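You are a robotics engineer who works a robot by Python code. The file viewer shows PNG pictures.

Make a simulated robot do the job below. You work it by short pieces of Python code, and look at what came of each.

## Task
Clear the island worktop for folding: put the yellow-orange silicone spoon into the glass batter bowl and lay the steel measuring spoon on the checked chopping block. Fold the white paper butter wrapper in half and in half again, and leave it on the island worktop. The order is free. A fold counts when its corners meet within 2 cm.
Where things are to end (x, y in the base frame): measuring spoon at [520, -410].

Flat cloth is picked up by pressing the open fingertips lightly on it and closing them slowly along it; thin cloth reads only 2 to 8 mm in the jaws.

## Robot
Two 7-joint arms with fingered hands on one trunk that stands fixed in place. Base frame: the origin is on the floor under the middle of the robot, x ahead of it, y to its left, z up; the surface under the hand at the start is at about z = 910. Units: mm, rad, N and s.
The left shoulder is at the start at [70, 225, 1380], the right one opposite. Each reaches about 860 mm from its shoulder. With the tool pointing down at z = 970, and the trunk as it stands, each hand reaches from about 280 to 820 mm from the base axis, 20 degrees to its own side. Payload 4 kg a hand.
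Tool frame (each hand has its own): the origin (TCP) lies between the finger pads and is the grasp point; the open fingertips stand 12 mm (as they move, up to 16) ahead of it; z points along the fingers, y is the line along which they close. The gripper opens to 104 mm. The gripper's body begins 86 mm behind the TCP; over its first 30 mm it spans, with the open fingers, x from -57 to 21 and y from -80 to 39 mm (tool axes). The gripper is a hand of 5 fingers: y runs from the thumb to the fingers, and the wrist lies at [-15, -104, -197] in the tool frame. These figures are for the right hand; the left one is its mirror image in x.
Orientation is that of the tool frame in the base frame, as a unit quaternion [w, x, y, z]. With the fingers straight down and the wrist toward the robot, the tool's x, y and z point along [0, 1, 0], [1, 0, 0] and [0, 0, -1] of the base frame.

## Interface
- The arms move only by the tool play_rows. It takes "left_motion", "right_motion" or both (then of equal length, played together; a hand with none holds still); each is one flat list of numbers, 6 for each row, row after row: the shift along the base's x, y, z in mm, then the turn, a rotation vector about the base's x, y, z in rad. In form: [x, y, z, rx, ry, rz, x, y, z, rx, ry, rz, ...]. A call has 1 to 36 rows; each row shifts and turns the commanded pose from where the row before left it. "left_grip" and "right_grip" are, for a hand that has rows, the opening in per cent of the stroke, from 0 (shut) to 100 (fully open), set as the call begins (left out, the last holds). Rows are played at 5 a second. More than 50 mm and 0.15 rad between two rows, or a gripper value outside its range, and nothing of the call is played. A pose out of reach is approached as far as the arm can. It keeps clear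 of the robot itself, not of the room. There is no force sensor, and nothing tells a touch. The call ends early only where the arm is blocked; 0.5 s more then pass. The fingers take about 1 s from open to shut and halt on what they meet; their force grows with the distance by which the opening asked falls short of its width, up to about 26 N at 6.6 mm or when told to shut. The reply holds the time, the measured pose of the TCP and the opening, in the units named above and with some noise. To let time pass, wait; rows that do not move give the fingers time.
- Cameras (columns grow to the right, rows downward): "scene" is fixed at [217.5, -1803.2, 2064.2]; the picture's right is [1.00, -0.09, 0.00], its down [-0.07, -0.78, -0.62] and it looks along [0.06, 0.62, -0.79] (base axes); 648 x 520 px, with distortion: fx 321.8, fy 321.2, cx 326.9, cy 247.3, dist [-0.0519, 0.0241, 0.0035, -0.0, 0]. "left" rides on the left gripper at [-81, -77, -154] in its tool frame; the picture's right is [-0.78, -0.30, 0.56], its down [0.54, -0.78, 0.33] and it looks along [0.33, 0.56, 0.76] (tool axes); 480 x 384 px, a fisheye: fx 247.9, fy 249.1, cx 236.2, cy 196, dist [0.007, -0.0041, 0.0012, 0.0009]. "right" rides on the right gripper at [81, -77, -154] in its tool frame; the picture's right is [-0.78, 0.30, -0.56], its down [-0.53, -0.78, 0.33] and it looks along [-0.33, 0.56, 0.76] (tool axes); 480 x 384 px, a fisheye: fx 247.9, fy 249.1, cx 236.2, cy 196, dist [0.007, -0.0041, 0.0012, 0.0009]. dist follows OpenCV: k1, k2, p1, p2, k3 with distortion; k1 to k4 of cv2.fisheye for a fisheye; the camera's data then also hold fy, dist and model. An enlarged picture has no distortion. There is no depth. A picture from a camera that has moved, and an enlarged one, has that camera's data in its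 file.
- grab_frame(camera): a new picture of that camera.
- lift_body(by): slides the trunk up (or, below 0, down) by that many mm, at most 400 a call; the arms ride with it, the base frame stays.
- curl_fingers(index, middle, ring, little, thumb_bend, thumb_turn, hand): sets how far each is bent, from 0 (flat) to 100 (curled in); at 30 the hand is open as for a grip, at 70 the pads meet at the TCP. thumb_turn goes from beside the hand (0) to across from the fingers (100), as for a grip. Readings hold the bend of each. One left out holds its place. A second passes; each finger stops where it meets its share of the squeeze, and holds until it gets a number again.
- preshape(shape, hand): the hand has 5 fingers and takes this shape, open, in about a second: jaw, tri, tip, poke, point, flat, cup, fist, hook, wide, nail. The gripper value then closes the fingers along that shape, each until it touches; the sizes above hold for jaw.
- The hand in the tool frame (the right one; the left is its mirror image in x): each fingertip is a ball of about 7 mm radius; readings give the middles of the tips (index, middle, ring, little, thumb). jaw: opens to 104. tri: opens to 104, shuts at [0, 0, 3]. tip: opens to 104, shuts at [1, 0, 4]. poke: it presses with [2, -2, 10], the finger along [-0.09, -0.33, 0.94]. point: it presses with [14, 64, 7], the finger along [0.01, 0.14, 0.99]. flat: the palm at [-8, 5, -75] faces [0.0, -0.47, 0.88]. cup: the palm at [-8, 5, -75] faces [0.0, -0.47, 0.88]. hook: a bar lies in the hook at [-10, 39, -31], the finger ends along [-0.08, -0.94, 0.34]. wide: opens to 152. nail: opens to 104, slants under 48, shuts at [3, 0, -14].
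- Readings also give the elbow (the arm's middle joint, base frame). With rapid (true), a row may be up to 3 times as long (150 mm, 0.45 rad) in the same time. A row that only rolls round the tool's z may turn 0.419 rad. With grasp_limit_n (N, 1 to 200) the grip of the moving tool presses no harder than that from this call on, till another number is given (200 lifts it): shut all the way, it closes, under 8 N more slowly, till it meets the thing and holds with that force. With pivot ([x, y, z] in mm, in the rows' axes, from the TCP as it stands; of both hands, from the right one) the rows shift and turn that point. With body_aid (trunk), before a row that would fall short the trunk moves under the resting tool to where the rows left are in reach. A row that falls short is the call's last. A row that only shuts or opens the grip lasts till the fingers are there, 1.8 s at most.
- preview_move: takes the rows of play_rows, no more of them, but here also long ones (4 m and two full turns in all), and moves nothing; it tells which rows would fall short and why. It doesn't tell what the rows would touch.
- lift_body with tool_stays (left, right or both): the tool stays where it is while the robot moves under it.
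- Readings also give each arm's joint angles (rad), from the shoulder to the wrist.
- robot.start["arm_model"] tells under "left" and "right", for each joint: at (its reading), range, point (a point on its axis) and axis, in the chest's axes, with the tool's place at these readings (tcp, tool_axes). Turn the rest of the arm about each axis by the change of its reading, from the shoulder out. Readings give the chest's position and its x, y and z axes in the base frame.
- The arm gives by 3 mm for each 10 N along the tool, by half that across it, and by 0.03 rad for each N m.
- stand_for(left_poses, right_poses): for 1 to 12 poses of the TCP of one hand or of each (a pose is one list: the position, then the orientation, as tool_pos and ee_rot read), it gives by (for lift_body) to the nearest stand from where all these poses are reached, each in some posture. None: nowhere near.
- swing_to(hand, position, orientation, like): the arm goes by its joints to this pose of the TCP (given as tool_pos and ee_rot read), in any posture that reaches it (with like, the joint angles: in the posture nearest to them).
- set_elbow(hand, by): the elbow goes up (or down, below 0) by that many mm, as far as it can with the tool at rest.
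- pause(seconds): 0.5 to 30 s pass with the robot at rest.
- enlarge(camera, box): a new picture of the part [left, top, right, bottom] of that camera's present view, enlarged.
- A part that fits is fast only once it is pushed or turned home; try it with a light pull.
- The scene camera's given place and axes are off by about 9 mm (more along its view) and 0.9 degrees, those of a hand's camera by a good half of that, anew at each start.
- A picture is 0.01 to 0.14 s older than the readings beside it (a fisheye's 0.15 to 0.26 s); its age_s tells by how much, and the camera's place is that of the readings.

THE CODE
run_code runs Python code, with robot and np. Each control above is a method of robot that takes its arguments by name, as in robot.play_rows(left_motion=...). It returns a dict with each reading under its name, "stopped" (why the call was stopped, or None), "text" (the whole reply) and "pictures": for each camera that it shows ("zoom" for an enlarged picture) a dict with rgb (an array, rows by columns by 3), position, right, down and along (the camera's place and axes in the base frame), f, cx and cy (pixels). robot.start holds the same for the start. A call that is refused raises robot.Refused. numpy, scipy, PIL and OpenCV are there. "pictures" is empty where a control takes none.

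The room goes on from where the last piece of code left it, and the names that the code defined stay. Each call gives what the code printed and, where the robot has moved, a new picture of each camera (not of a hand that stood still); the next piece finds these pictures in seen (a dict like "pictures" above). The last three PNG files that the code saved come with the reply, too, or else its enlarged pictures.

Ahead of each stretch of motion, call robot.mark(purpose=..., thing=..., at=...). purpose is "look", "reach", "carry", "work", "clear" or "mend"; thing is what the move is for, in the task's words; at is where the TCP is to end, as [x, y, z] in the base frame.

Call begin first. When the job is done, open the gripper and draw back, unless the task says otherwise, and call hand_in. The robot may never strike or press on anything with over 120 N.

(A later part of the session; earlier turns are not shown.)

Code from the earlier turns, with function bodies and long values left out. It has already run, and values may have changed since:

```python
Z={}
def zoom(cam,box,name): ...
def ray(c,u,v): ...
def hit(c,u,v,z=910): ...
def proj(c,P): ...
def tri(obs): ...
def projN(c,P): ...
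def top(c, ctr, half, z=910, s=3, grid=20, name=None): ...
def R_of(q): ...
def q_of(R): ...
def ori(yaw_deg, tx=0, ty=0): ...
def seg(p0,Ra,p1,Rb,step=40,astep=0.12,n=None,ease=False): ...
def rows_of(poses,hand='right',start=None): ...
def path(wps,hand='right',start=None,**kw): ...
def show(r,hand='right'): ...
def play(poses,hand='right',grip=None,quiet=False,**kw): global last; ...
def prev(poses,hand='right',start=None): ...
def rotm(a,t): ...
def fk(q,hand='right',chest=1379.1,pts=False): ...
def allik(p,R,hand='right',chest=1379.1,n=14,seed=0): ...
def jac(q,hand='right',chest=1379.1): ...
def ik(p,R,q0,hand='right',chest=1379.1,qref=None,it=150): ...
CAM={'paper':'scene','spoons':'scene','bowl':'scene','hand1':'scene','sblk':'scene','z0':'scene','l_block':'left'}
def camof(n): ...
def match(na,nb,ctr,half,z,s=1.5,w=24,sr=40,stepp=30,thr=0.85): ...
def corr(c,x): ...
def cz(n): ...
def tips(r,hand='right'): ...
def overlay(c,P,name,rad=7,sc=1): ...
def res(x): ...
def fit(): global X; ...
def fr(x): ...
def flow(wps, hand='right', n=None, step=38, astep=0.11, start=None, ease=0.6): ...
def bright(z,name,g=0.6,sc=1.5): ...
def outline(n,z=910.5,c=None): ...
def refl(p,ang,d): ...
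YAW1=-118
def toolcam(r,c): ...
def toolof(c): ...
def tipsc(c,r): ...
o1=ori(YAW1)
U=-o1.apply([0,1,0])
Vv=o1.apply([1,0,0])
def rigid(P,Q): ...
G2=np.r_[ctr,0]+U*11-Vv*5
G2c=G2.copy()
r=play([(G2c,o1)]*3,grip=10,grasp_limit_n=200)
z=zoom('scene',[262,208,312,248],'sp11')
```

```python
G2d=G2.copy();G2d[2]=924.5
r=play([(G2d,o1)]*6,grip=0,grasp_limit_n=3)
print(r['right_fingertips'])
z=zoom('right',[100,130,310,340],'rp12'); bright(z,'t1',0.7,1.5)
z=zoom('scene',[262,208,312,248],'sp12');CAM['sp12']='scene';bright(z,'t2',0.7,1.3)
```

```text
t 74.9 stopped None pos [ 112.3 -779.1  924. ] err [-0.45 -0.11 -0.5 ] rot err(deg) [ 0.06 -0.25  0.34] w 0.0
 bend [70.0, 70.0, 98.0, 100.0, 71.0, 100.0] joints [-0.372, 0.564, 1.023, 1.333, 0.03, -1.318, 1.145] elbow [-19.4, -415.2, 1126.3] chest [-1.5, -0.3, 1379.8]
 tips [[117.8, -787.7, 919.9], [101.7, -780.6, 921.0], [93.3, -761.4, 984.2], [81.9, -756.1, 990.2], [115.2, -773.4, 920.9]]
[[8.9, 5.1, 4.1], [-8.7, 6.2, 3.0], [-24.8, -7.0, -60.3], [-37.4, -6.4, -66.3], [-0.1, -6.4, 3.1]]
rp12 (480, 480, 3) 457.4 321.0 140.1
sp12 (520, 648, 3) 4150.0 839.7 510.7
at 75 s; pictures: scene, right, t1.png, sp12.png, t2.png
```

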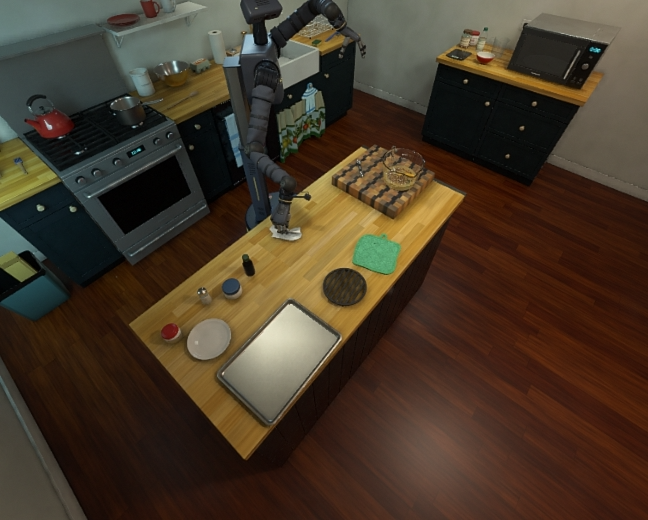

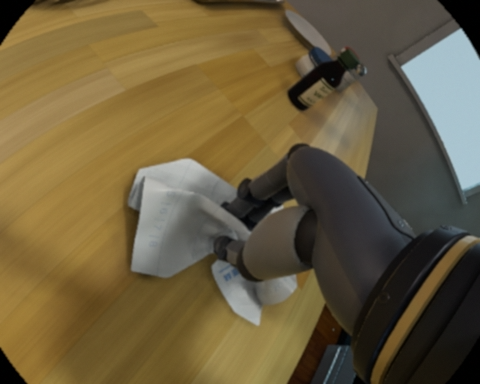

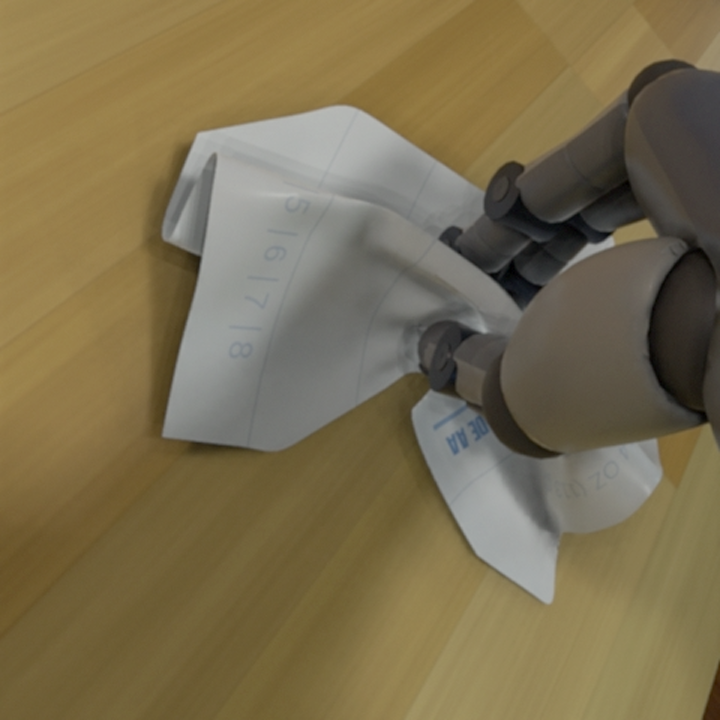

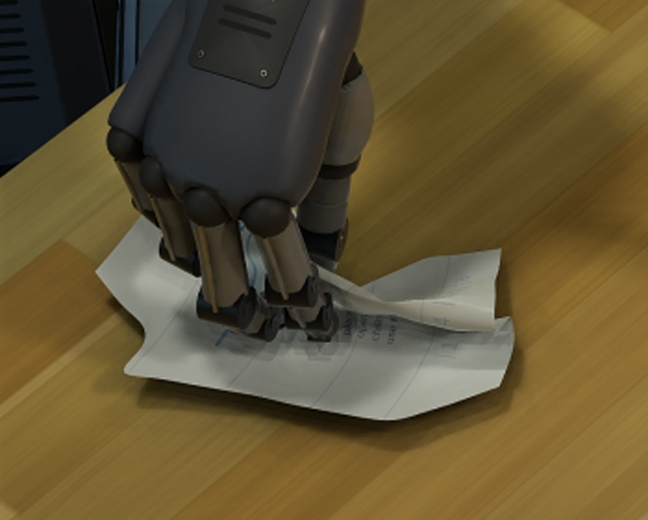

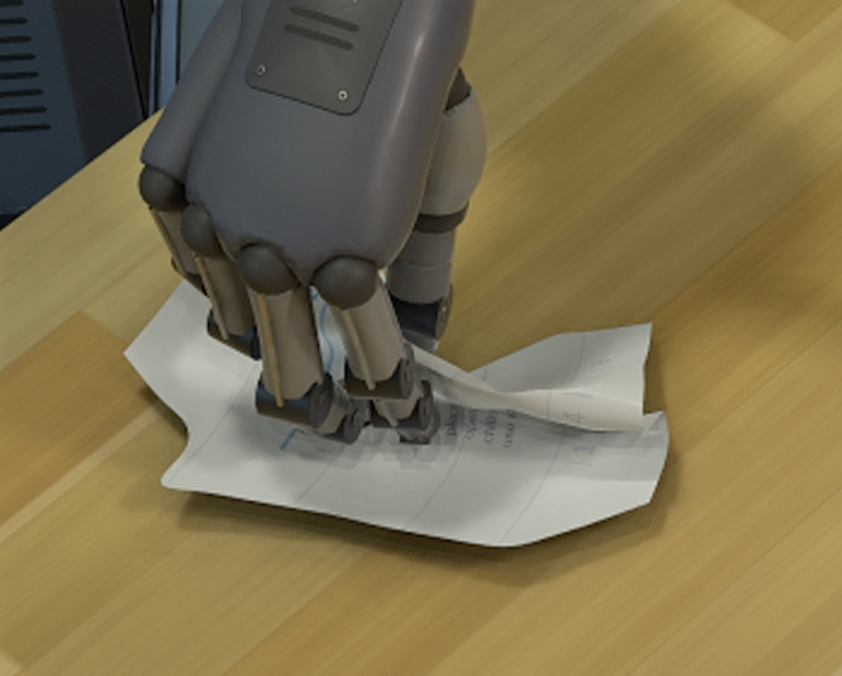

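```python
robot.mark(purpose='work',thing='white paper butter wrapper',at=[113,-779,975])
r=play([(G2d+[0,0,z],o1) for z in (5,13,23,33,43,50)])
print(r['right_fingertips'])
z=zoom('right',[100,130,330,360],'rp13'); bright(z,'t1',0.7,1.5)
z=zoom('scene',[260,203,314,246],'sp13');CAM['sp13']='scene';bright(z,'t2',0.7,1.3)
```

```text
t 76.8 stopped None pos [ 112.9 -778.5  974.2] err [ 0.15  0.49 -0.3 ] rot err(deg) [ 0.06 -0.25  0.34] w 0.0
 bend [70.0, 71.0, 98.0, 100.0, 69.0, 100.0] joints [-0.401, 0.588, 1.084, 1.452, 0.063, -1.449, 1.098] elbow [-23.9, -421.7, 1131.0] chest [-1.4, -0.3, 1379.8]
 tips [[118.4, -787.1, 970.1], [102.5, -778.6, 970.6], [93.9, -760.8, 1034.4], [82.5, -755.5, 1040.4], [116.4, -771.8, 972.4]]
[[8.9, 5.1, 4.1], [-9.2, 4.9, 3.6], [-24.8, -7.0, -60.3], [-37.4, -6.4, -66.3], [0.0, -7.6, 1.8]]
rp13 (480, 480, 3) 397.6 292.5 124.7
sp13 (520, 648, 3) 3844.1 802.2 533.9
at 77 s; pictures: scene, right, t1.png, sp13.png, t2.png
```

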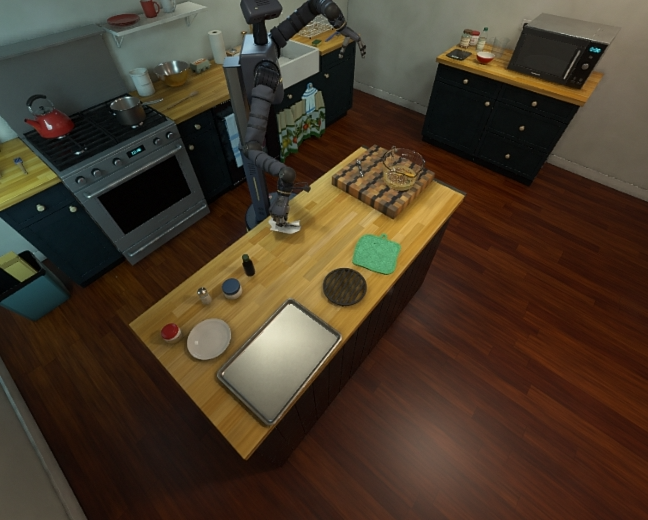

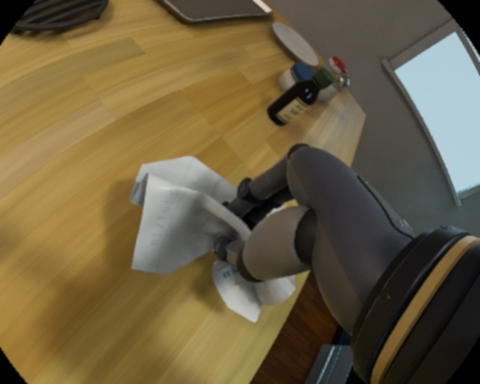

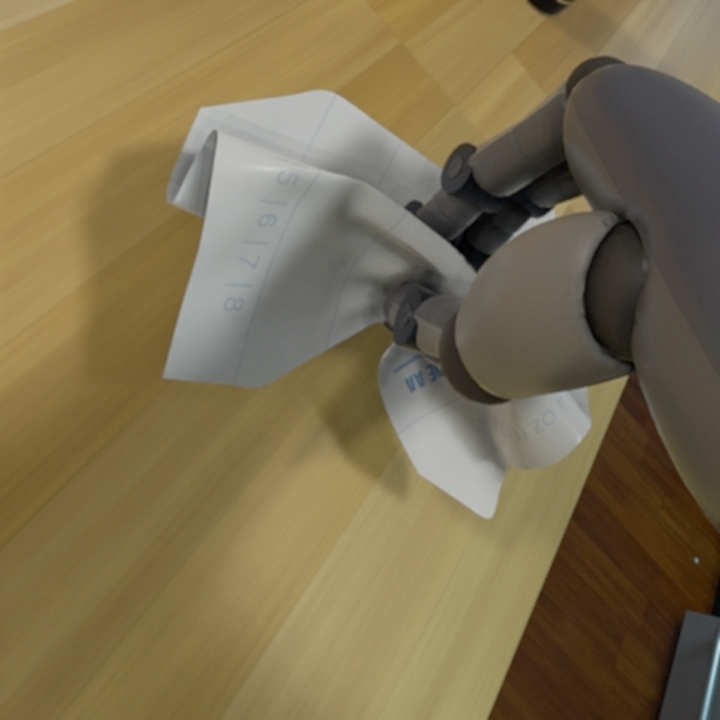

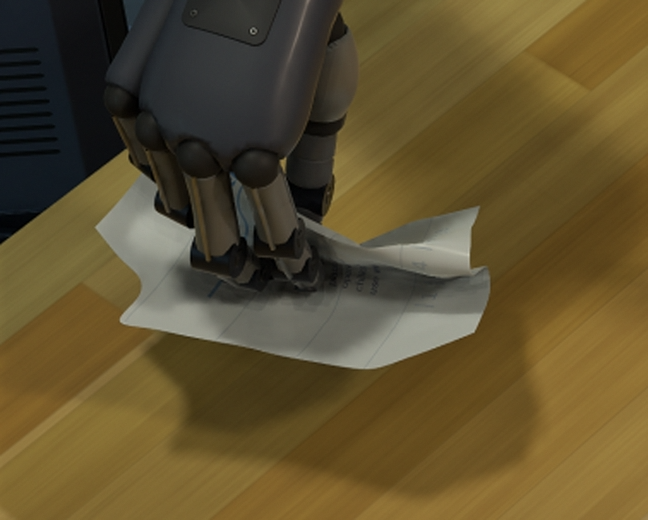

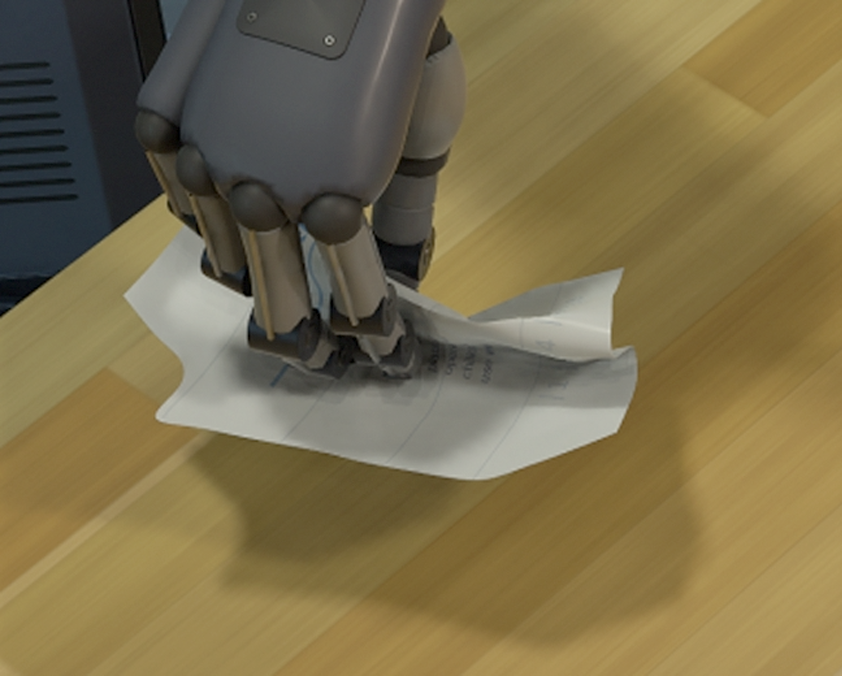

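```python
robot.mark(purpose='mend',thing='white paper butter wrapper',at=[113,-779,926])
r=play([(G2d+[0,0,z],o1) for z in (38,22,10,4,3)],quiet=True)
r=play([(G2d+[0,0,3],o1)]*3,grip=60,grasp_limit_n=200)
z=zoom('right',[80,120,320,360],'rp14'); bright(z,'t1',0.7,1.5)
z=zoom('scene',[260,207,314,250],'sp14');CAM['sp14']='scene';bright(z,'t2',0.7,1.3)
```

```text
t 79.6 stopped None pos [ 113.5 -778.7  927.1] err [ 0.75  0.29 -0.4 ] rot err(deg) [ 0.06 -0.25  0.34] w 61.6
 bend [46.0, 46.0, 95.0, 96.0, 47.0, 99.0] joints [-0.374, 0.567, 1.026, 1.337, 0.031, -1.325, 1.14] elbow [-15.8, -415.0, 1125.9] chest [-1.5, -0.3, 1379.9]
 tips [[104.0, -816.5, 923.7], [88.3, -808.8, 923.3], [93.5, -761.2, 981.6], [85.8, -753.4, 989.4], [131.7, -744.3, 924.2]]
rp14 (480, 480, 3) 369.1 326.5 136.7
sp14 (520, 648, 3) 3844.1 802.2 486.1
at 80 s; pictures: scene, right, t1.png, sp14.png, t2.png
```

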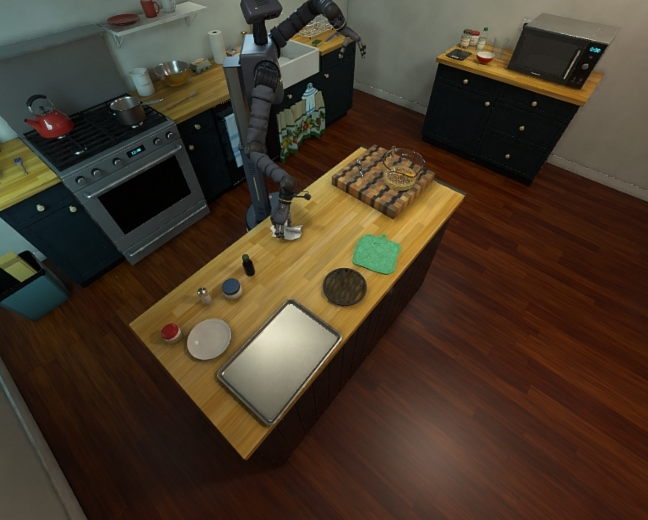

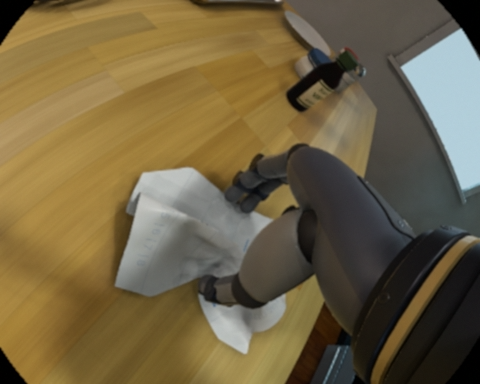

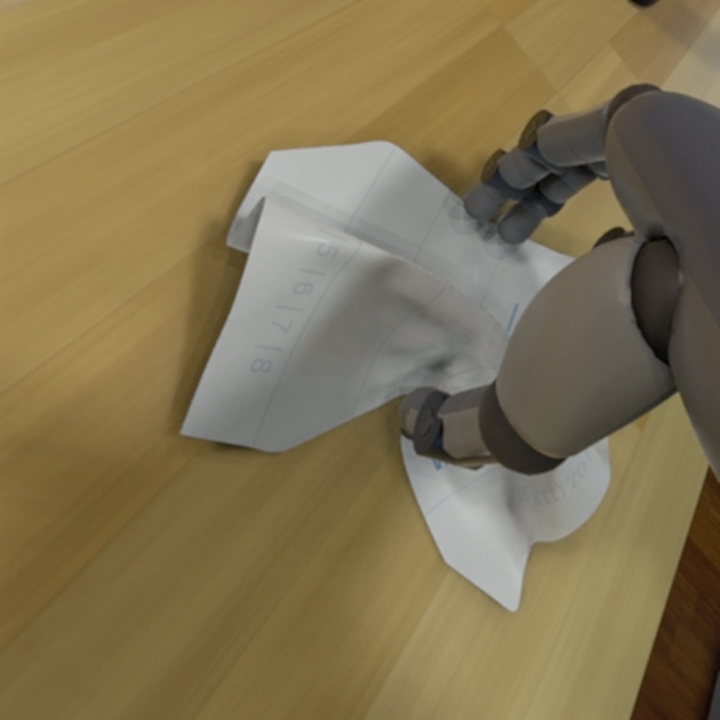

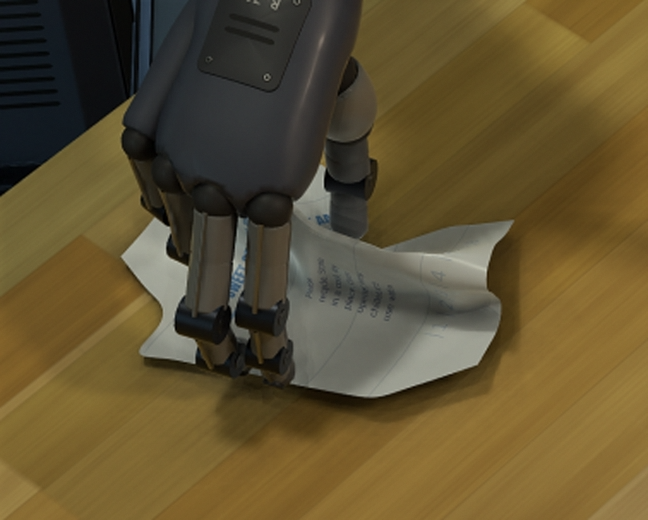

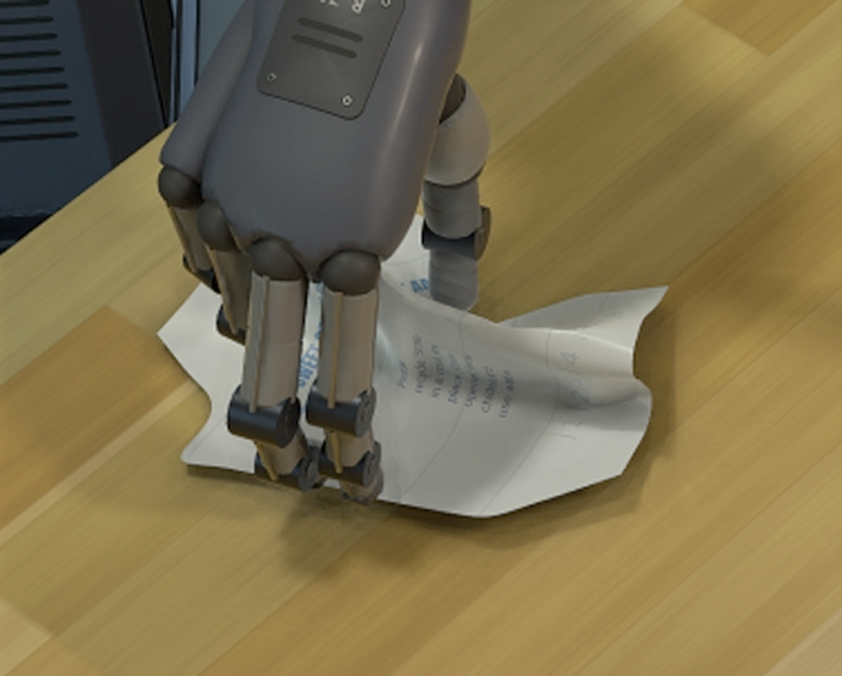

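```python
robot.mark(purpose='look',thing='white paper butter wrapper',at=[120,-765,1020])
r=play(flow([(G2d+[2,4,40],o1),(np.array([125,-755,1025.]),o1)],n=5))
z=zoom('right',[90,170,290,370],'rp15'); bright(z,'t1',0.7,1.7)
z=zoom('scene',[264,214,308,249],'sp15');CAM['sp15']='scene';bright(z,'t2',0.7,1.4)
```

```text
t 81.0 stopped None pos [ 124.2 -756.7 1025.6] err [-0.8 -1.7  0.6] rot err(deg) [-0.03 -0.11  0.34] w 61.6
 bend [46.0, 46.0, 95.0, 96.0, 47.0, 99.0] joints [-0.428, 0.597, 1.114, 1.634, 0.084, -1.627, 1.094] elbow [-30.5, -423.8, 1139.2] chest [0.0, 0.3, 1380.1]
 tips [[114.7, -794.5, 1022.3], [98.9, -786.8, 1021.9], [104.3, -739.1, 1080.2], [96.6, -731.3, 1087.9], [142.4, -722.3, 1022.6]]
rp15 (480, 480, 3) 435.4 362.9 51.5
sp15 (520, 648, 3) 4720.8 925.8 492.8
at 81 s; pictures: scene, right, t1.png, sp15.png, t2.png
```

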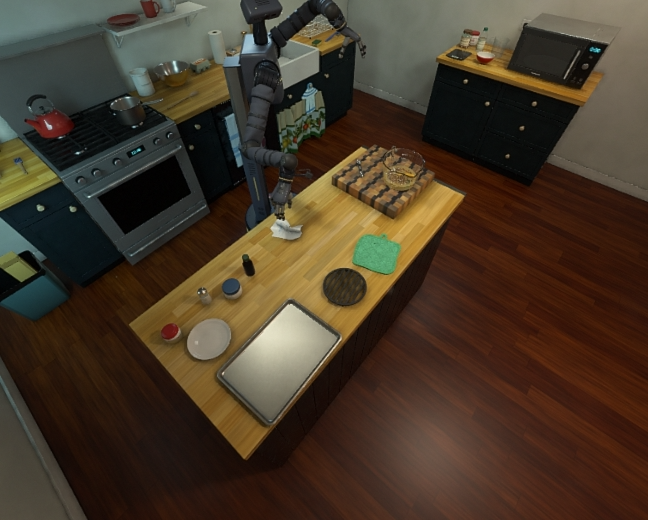

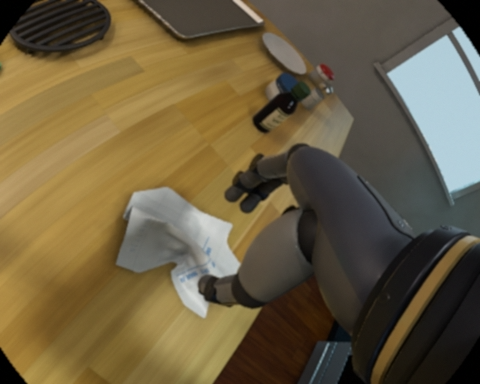

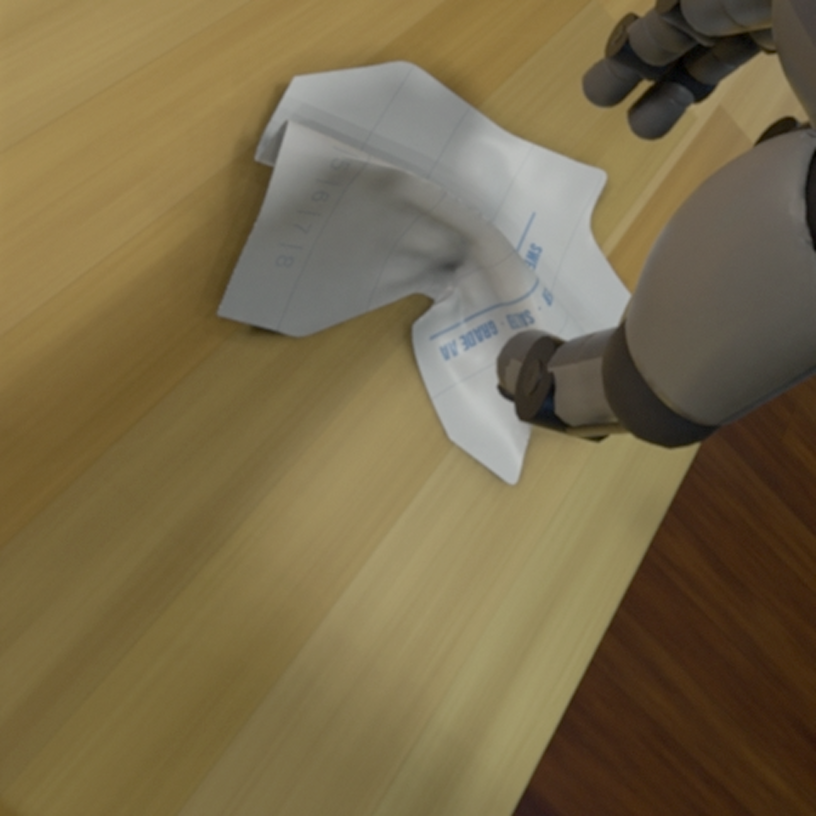

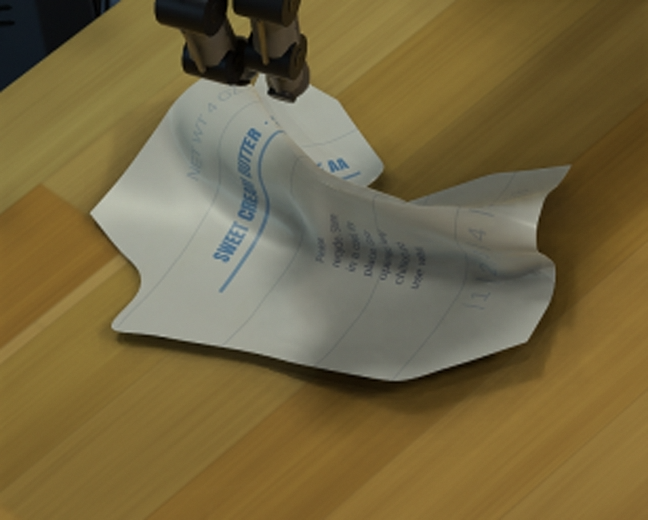

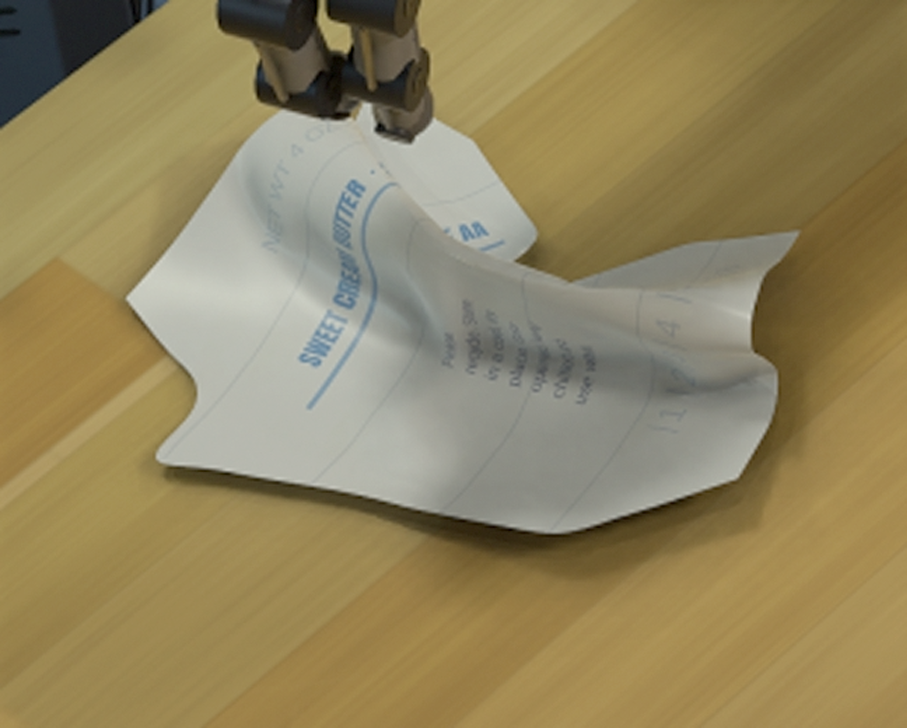

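```python
def T2v(a,pa,b,pb,sa=1,sb=1): 
    P,e=tri([(cz(a),pa[0]/sa,pa[1]/sa),(cz(b),pb[0]/sb,pb[1]/sb)]); d=P-G2
    return f"{P.round(1)} u={d@U:.0f} v={d@Vv:.0f} err={e[0]}"
for k,pa,pb in (('F',(217,315),(798,232)),('E',(295,336),(700,243)),('I',(294,76),(738,479)),('J',(405,61),(558,534)),('L',(606,173),(157,458)),('M',(591,215),(195,400)),('C',(413,325),(537,245)),('line0',(535,212),(308,409)),('line1',(431,339),(505,243)),('valley+v',(255,160),(777,375)),('ridge+v',(289,121),(752,350)),('B',(450,437),(470,140))):
    print(k,T2v('rp15',pa,'sp15',pb,1.7,1.4))
```

```text
F [ 193.5 -745.1  917.8] u=68 v=55 err=0.1
E [ 169.4 -738.   908.9] u=63 v=31 err=0.6
I [ 176.6 -824.5  923.9] u=-10 v=78 err=0.2
J [ 136.3 -836.2  923. ] u=-39 v=48 err=0.2
L [  44.2 -798.5  916. ] u=-49 v=-51 err=1.0
M [  52.4 -779.9  913.8] u=-29 v=-53 err=0.8
C [ 131.3 -738.9  913.5] u=44 v=-2 err=0.9
line0 [  77.6 -781.5  909.8] u=-19 v=-30 err=0.9
line1 [ 123.4 -734.   909.6] u=45 v=-12 err=1.1
valley+v [ 186.8 -793.5  923. ] u=22 v=72 err=0.0
ridge+v [ 181.3 -801.8  941.8] u=12 v=71 err=0.8
B [ 116.2 -700.3  909.7] u=71 v=-34 err=0.4
at 81 s; pictures: none, as the robot has not moved
```

```python
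def uvz(u,v,z): 
    p=G2+U*u+Vv*v; p[2]=z; return p
S1=uvz(17,38,920.5)
robot.mark(purpose='mend',thing='white paper butter wrapper',at=[float(x) for x in S1.round()])
r=play(flow([(S1+[0,0,45],o1),(S1+[0,0,10],o1),(S1,o1)],n=8),grip=47)
z=zoom('right',[80,120,320,360],'rp16'); bright(z,'t1',0.7,1.3)
r=play([(S1,o1)]*3,grip=75,quiet=True)
r=play([(S1-[0,0,.5],o1)]*3,grip=100)
z=zoom('right',[80,120,340,380],'rp17'); bright(z,'t2',0.7,1.5)
z=zoom('scene',[260,207,320,255],'sp17');CAM['sp17']='scene';bright(z,'t3',0.7,1.3)
```

```text
t 83.1 stopped None pos [ 154.1 -782.5  921.9] err [-0.18 -0.68  1.4 ] rot err(deg) [-0.17 -0.19  0.23] w 47.9
 bend [52.0, 52.0, 95.0, 96.0, 53.0, 100.0] joints [-0.278, 0.616, 0.925, 1.26, -0.007, -1.33, 1.199] elbow [9.5, -428.2, 1128.8] chest [0.0, 1.2, 1380.9]
 tips [[148.0, -813.9, 917.4], [131.9, -806.3, 918.6], [135.4, -763.9, 977.1], [125.6, -758.8, 984.2], [169.3, -753.4, 918.7]]
rp16 (480, 480, 3) 369.1 326.5 136.7
t 86.5 stopped None pos [ 153.3 -781.9  922.1] err [-0.98 -0.08  2.1 ] rot err(deg) [-0.25 -0.06  0.23] w 102.4
 bend [30.0, 29.0, 95.0, 96.0, 30.0, 97.0] joints [-0.279, 0.614, 0.923, 1.264, -0.01, -1.33, 1.203] elbow [10.2, -428.1, 1128.6] chest [-0.3, 0.5, 1379.8]
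 tips [[132.5, -838.6, 919.5], [116.4, -831.8, 919.9], [134.7, -763.2, 977.3], [124.9, -758.1, 984.5], [181.3, -728.5, 919.5]]
rp17 (480, 480, 3) 320.7 301.1 121.8
sp17 (520, 648, 3) 3459.7 721.9 436.1
at 87 s; pictures: scene, right, t2.png, sp17.png, t3.png
```

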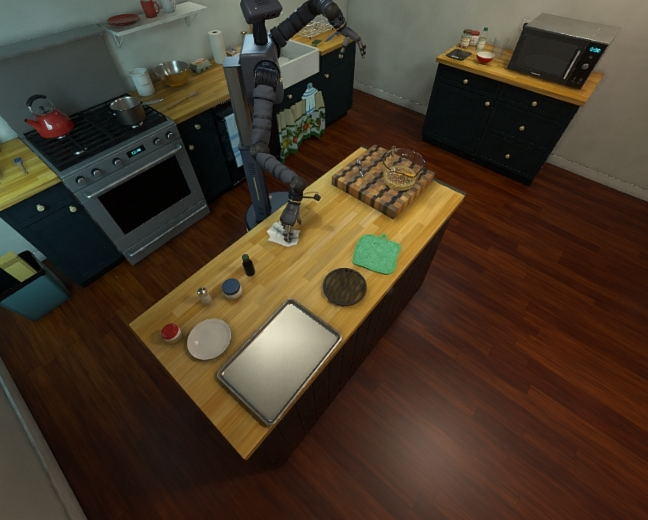

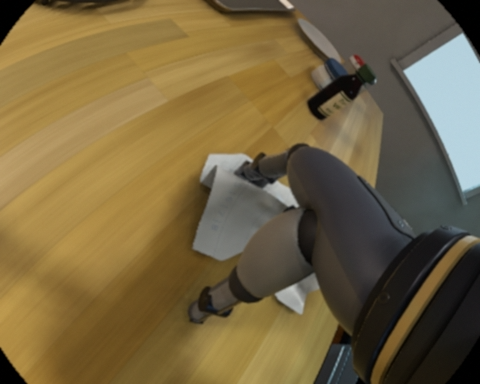

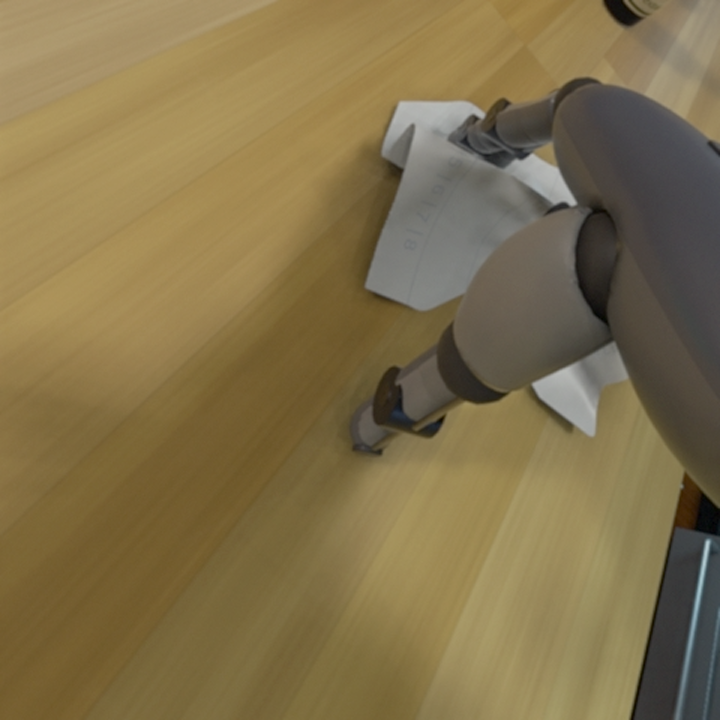

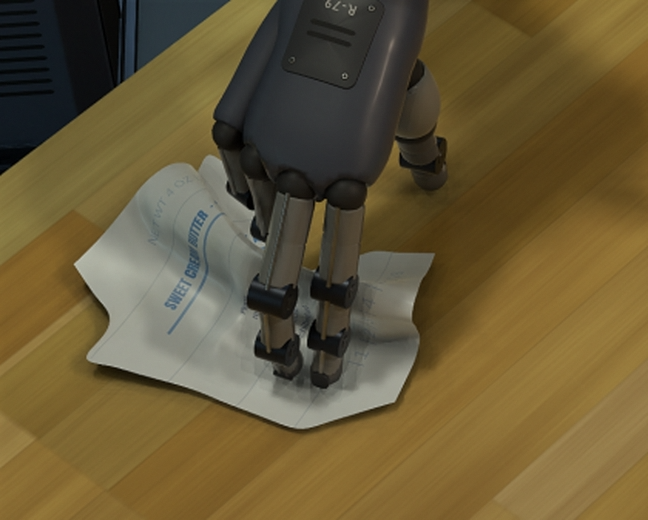

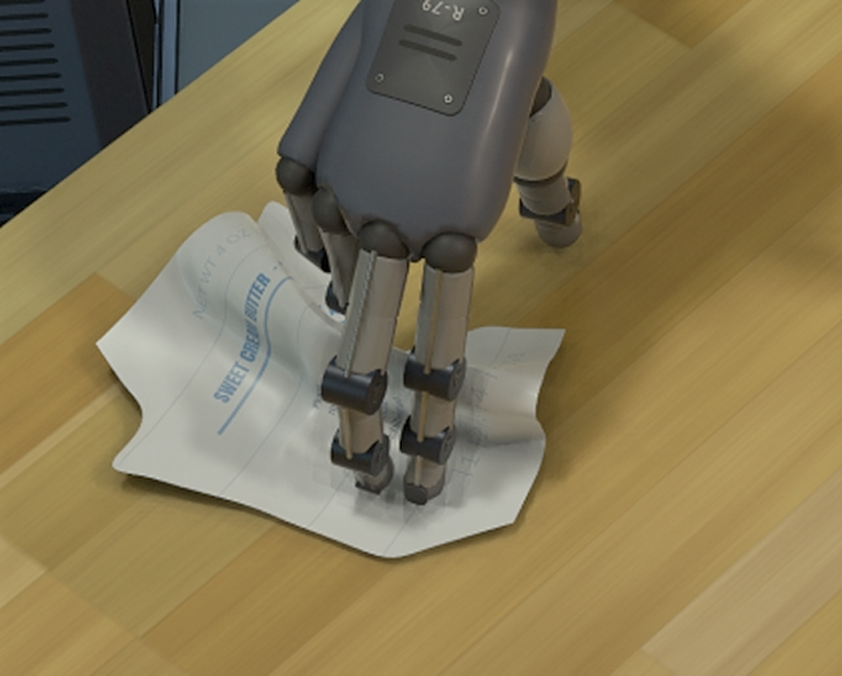

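View /workdir/runs/start0/t1.png

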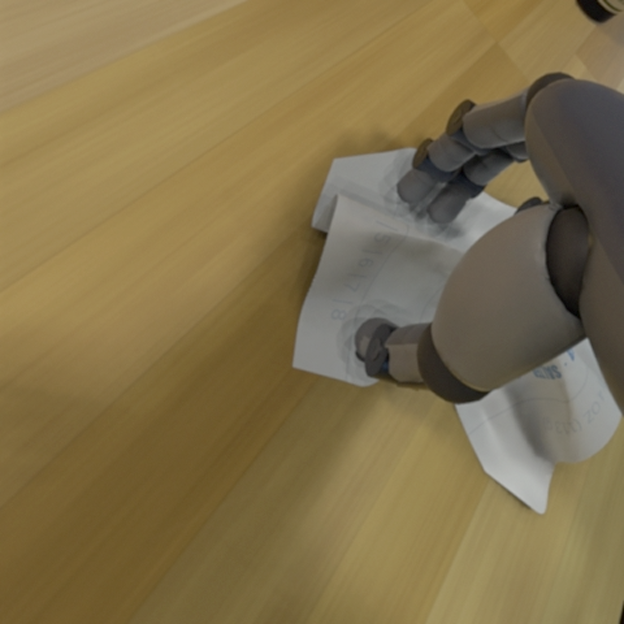

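```python
for k,pa,pb in (('F',(365,288),(566,329)),('E',(420,310),(480,327)),('I',(398,101),(514,521)),('J',(470,101),(392,557)),('valley+v',(381,155),(545,435)),('ridge+v',(413,124),(535,410)),('A',(593,436),(272,201))):
    print(k,T2v('rp17',pa,'sp17',pb,1.5,1.3))
for k,p in dict(L=(112,466),N=(96,344),M=(141,416)).items():
    P=hit(cz('sp17'),p[0]/1.3,p[1]/1.3,915);print(k,(P-G2)@U,(P-G2)@Vv)
```

```text
F [ 180.5 -774.9  914.7] u=35 v=58 err=0.0
E [ 152.3 -766.5  908. ] u=30 v=29 err=1.6
I [ 160.8 -857.7  914.9] u=-47 v=79 err=0.4
J [ 119.9 -868.   914.2] u=-75 v=48 err=0.4
valley+v [ 172.9 -826.8  920.5] u=-14 v=76 err=1.0
ridge+v [ 170.  -832.1  940.4] u=-20 v=75 err=0.0
A [  81.4 -711.   920.4] u=45 v=-60 err=0.4
L -77.22703040108219 -54.42604016881318
N -32.21214506849243 -85.99421237933021
M -54.43907341282554 -56.21319365960869
at 87 s; pictures: none, as the robot has not moved
```

```python
S2=uvz(-19,38,917.5); o2=ori(YAW1,-0.8)
robot.mark(purpose='mend',thing='white paper butter wrapper',at=[float(x) for x in S2.round()])
r=play([(uvz(17,38,932),o1),(uvz(5,38,943),o1)],quiet=True)
r=play([(uvz(-12,38,945),o2),(uvz(-19,38,944),o2),(uvz(-19,38,938),o2),(uvz(-19,38,928),o2),(uvz(-19,38,921),o2),(S2,o2)],grip=45)
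z=zoom('right',[120,130,320,330],'rp18'); bright(z,'t1',0.7,1.5)
r=play([(S2,o2)]*2,grip=60)
z=zoom('right',[120,130,320,330],'rp19'); bright(z,'t2',0.7,1.5)
z=zoom('scene',[260,207,320,255],'sp19');CAM['sp19']='scene';bright(z,'t3',0.7,1.3)
```

```text
t 89.1 stopped None pos [ 138.6 -813.8  920. ] err [ 1.22 -0.19  2.5 ] rot err(deg) [-0.1  -0.29  0.35] w 32.7
 bend [64.0, 62.0, 97.0, 99.0, 60.0, 100.0] joints [-0.272, 0.686, 0.937, 1.115, 0.017, -1.237, 1.173] elbow [17.3, -445.5, 1141.8] chest [-0.3, 0.6, 1379.6]
 tips [[137.6, -832.7, 917.9], [120.5, -828.1, 918.3], [119.8, -795.6, 978.5], [110.5, -789.6, 985.2], [145.6, -802.6, 920.4]]
rp18 (480, 480, 3) 501.4 283.8 150.3
t 90.9 stopped None pos [ 138.8 -814.1  921.1] err [ 1.42 -0.49  3.6 ] rot err(deg) [-0.13 -0.4   0.24] w 39.0
 bend [56.0, 58.0, 97.0, 98.0, 61.0, 100.0] joints [-0.271, 0.688, 0.939, 1.112, 0.021, -1.237, 1.169] elbow [15.7, -446.4, 1141.1] chest [0.0, 2.8, 1380.3]
 tips [[134.5, -840.2, 918.8], [119.4, -831.5, 920.5], [120.2, -796.1, 978.8], [110.6, -789.8, 986.2], [145.8, -802.9, 921.5]]
rp19 (480, 480, 3) 501.4 283.8 150.3
sp19 (520, 648, 3) 3459.7 721.9 436.1
at 92 s; pictures: scene, right, t2.png, sp19.png, t3.png
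```

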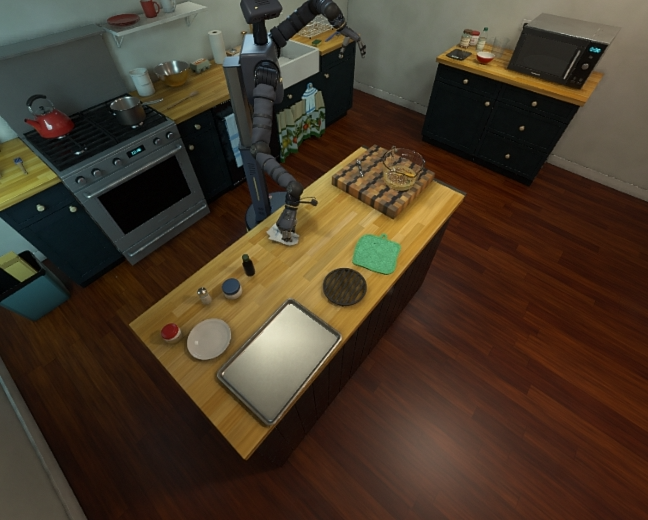

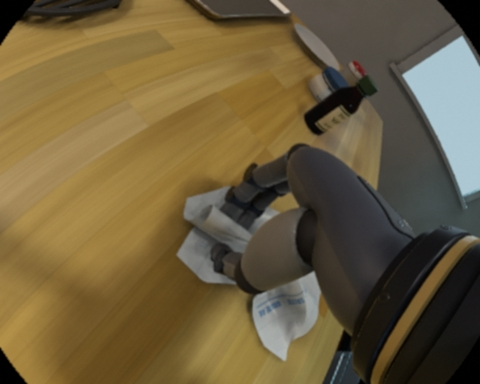

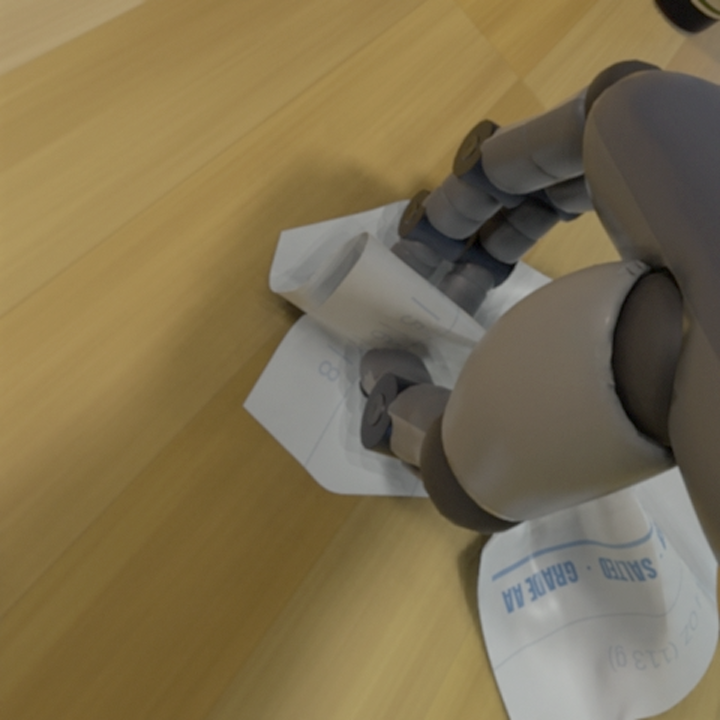

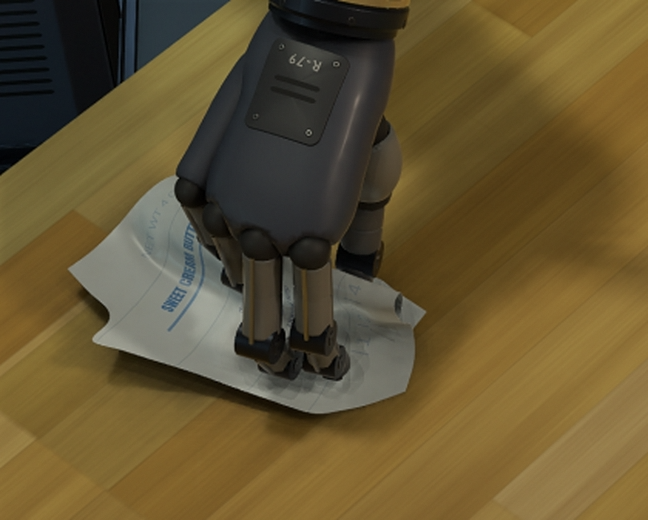

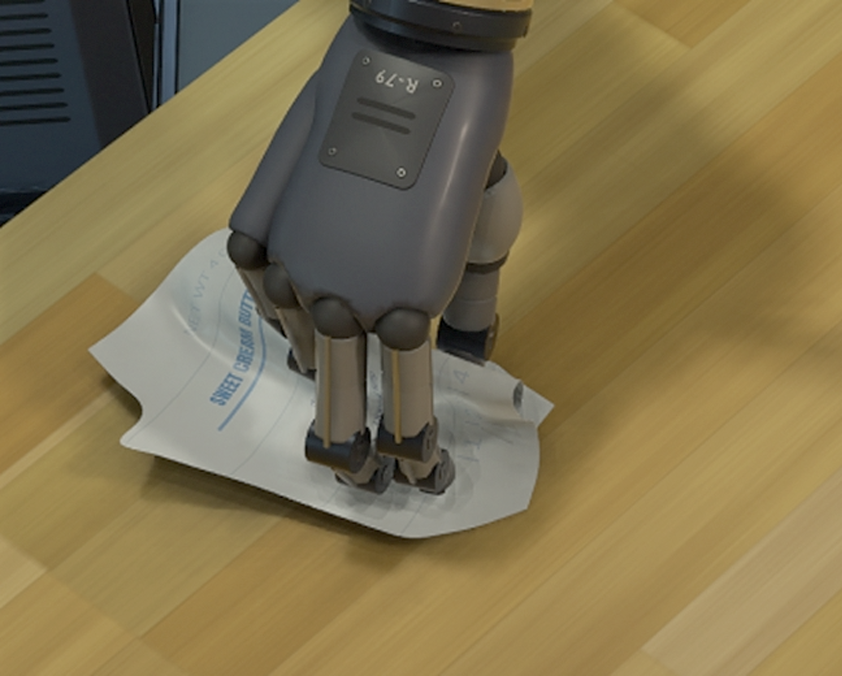

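View /workdir/runs/start0/t1.png

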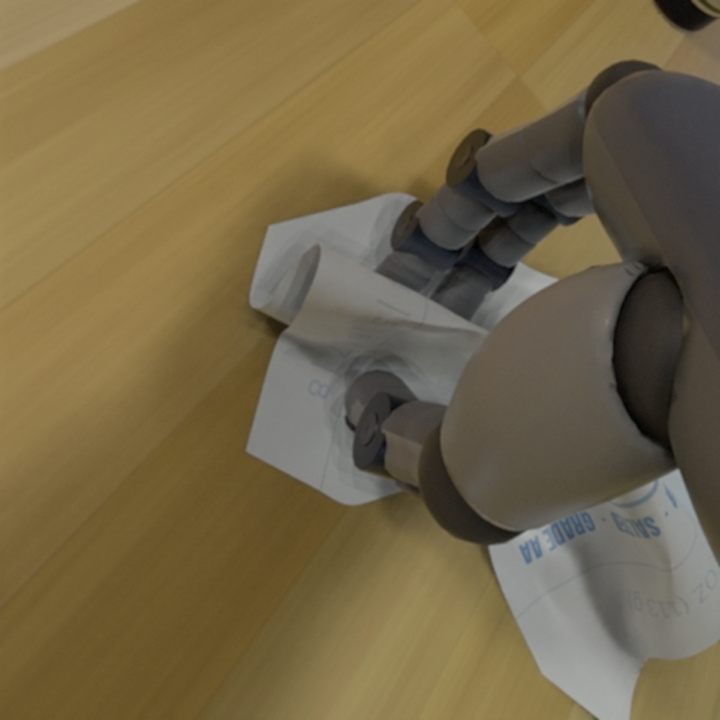

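```python
S2b=uvz(-19,38,919.5)
r=play([(S2b,o2)]*4,grip=100)
z=zoom('right',[100,120,340,360],'rp20'); bright(z,'t2',0.7,1.5)
z=zoom('scene',[260,207,320,255],'sp20');CAM['sp20']='scene';bright(z,'t3',0.7,1.3)
```

```text
t 92.9 stopped None pos [ 138.1 -813.4  919.6] err [0.72 0.21 0.1 ] rot err(deg) [-0.18 -0.15  0.35] w 97.2
 bend [30.0, 28.0, 96.0, 96.0, 35.0, 97.0] joints [-0.274, 0.682, 0.937, 1.119, 0.016, -1.239, 1.175] elbow [16.5, -446.3, 1138.9] chest [-0.5, 0.9, 1380.6]
 tips [[119.1, -869.5, 917.4], [100.4, -865.4, 917.9], [119.8, -795.6, 975.0], [109.5, -788.1, 981.7], [166.7, -760.5, 917.4]]
rp20 (480, 480, 3) 379.6 279.2 139.2
sp20 (520, 648, 3) 3459.7 721.9 436.1
at 95 s; pictures: scene, right, t2.png, sp20.png, t3.png
```

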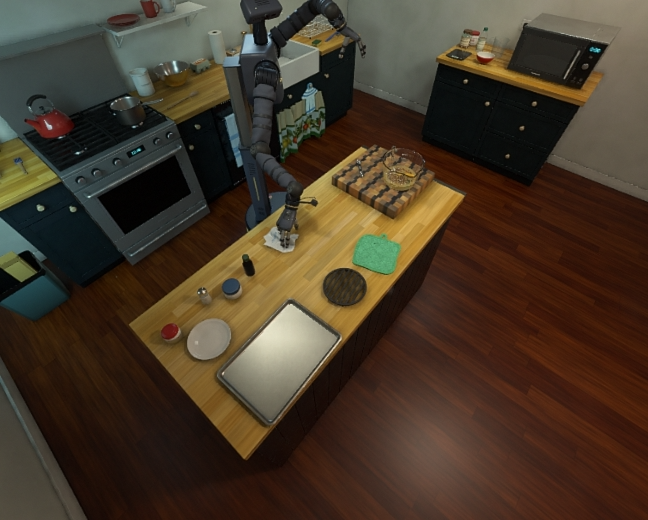

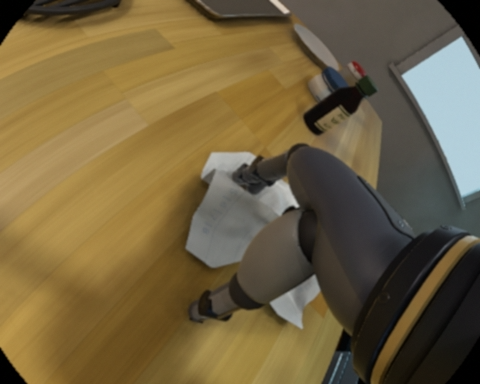

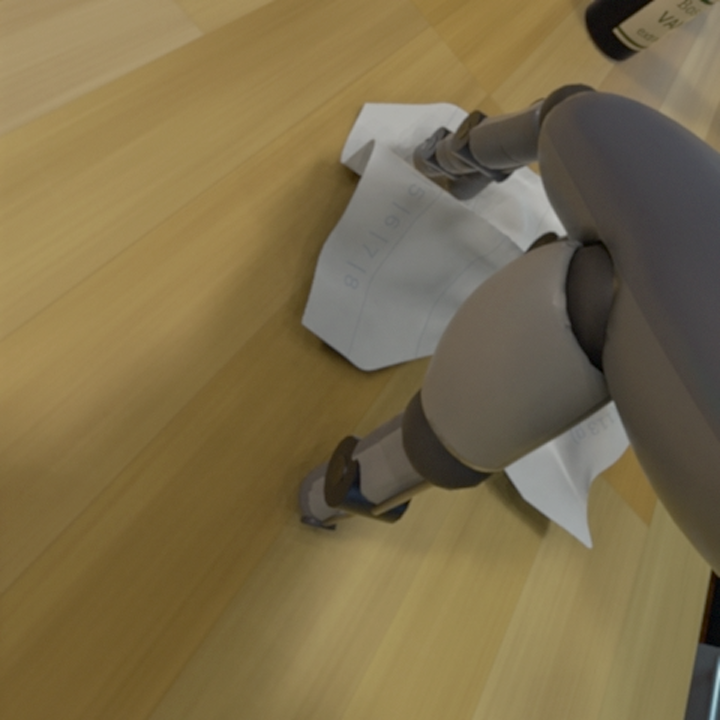

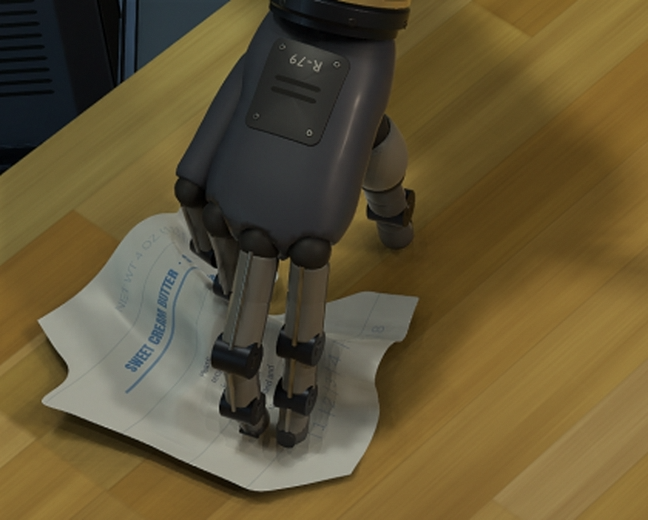

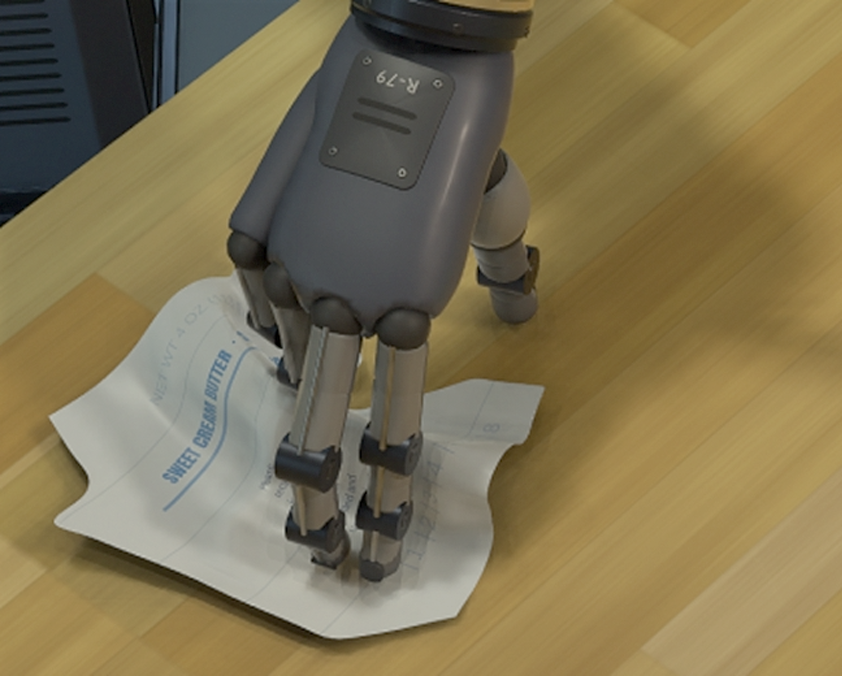

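```python
o3=ori(YAW1,2.5)
FT=np.array([0,59,10.])
pf=S2b+o2.apply(FT)+[0,0,0.8]
a=pf-o3.apply(FT)
D=np.array([115,140,0.])
robot.mark(purpose='mend',thing='white paper butter wrapper',at=[float(x) for x in (a+D).round()])
P=[(a,o3)]+flow([(a+D,o3)],start=[a,o3],n=10)
r=play(P)
z=zoom('right',[100,120,340,360],'rp21'); bright(z,'t2',0.7,1.5)
z=zoom('scene',[275,188,335,236],'sp21');CAM['sp21']='scene';bright(z,'t3',0.7,1.3)
```

```text
t 98.6 stopped None pos [ 252.1 -675.1  924.1] err [ 0.01 -0.94  0.41] rot err(deg) [-0.21  0.2  -0.02] w 96.3
 bend [30.0, 30.0, 95.0, 96.0, 35.0, 97.0] joints [-0.152, 0.485, 0.705, 1.536, -0.127, -1.614, 1.36] elbow [42.8, -389.0, 1093.3] chest [-0.5, 0.8, 1380.6]
 tips [[232.8, -730.9, 918.7], [216.5, -722.7, 918.0], [232.6, -659.0, 980.2], [223.2, -652.1, 986.7], [280.3, -624.0, 925.0]]
rp21 (480, 480, 3) 379.6 279.2 139.2
sp21 (520, 648, 3) 3455.9 560.2 641.6
at 101 s; pictures: scene, right, t2.png, sp21.png, t3.png
```

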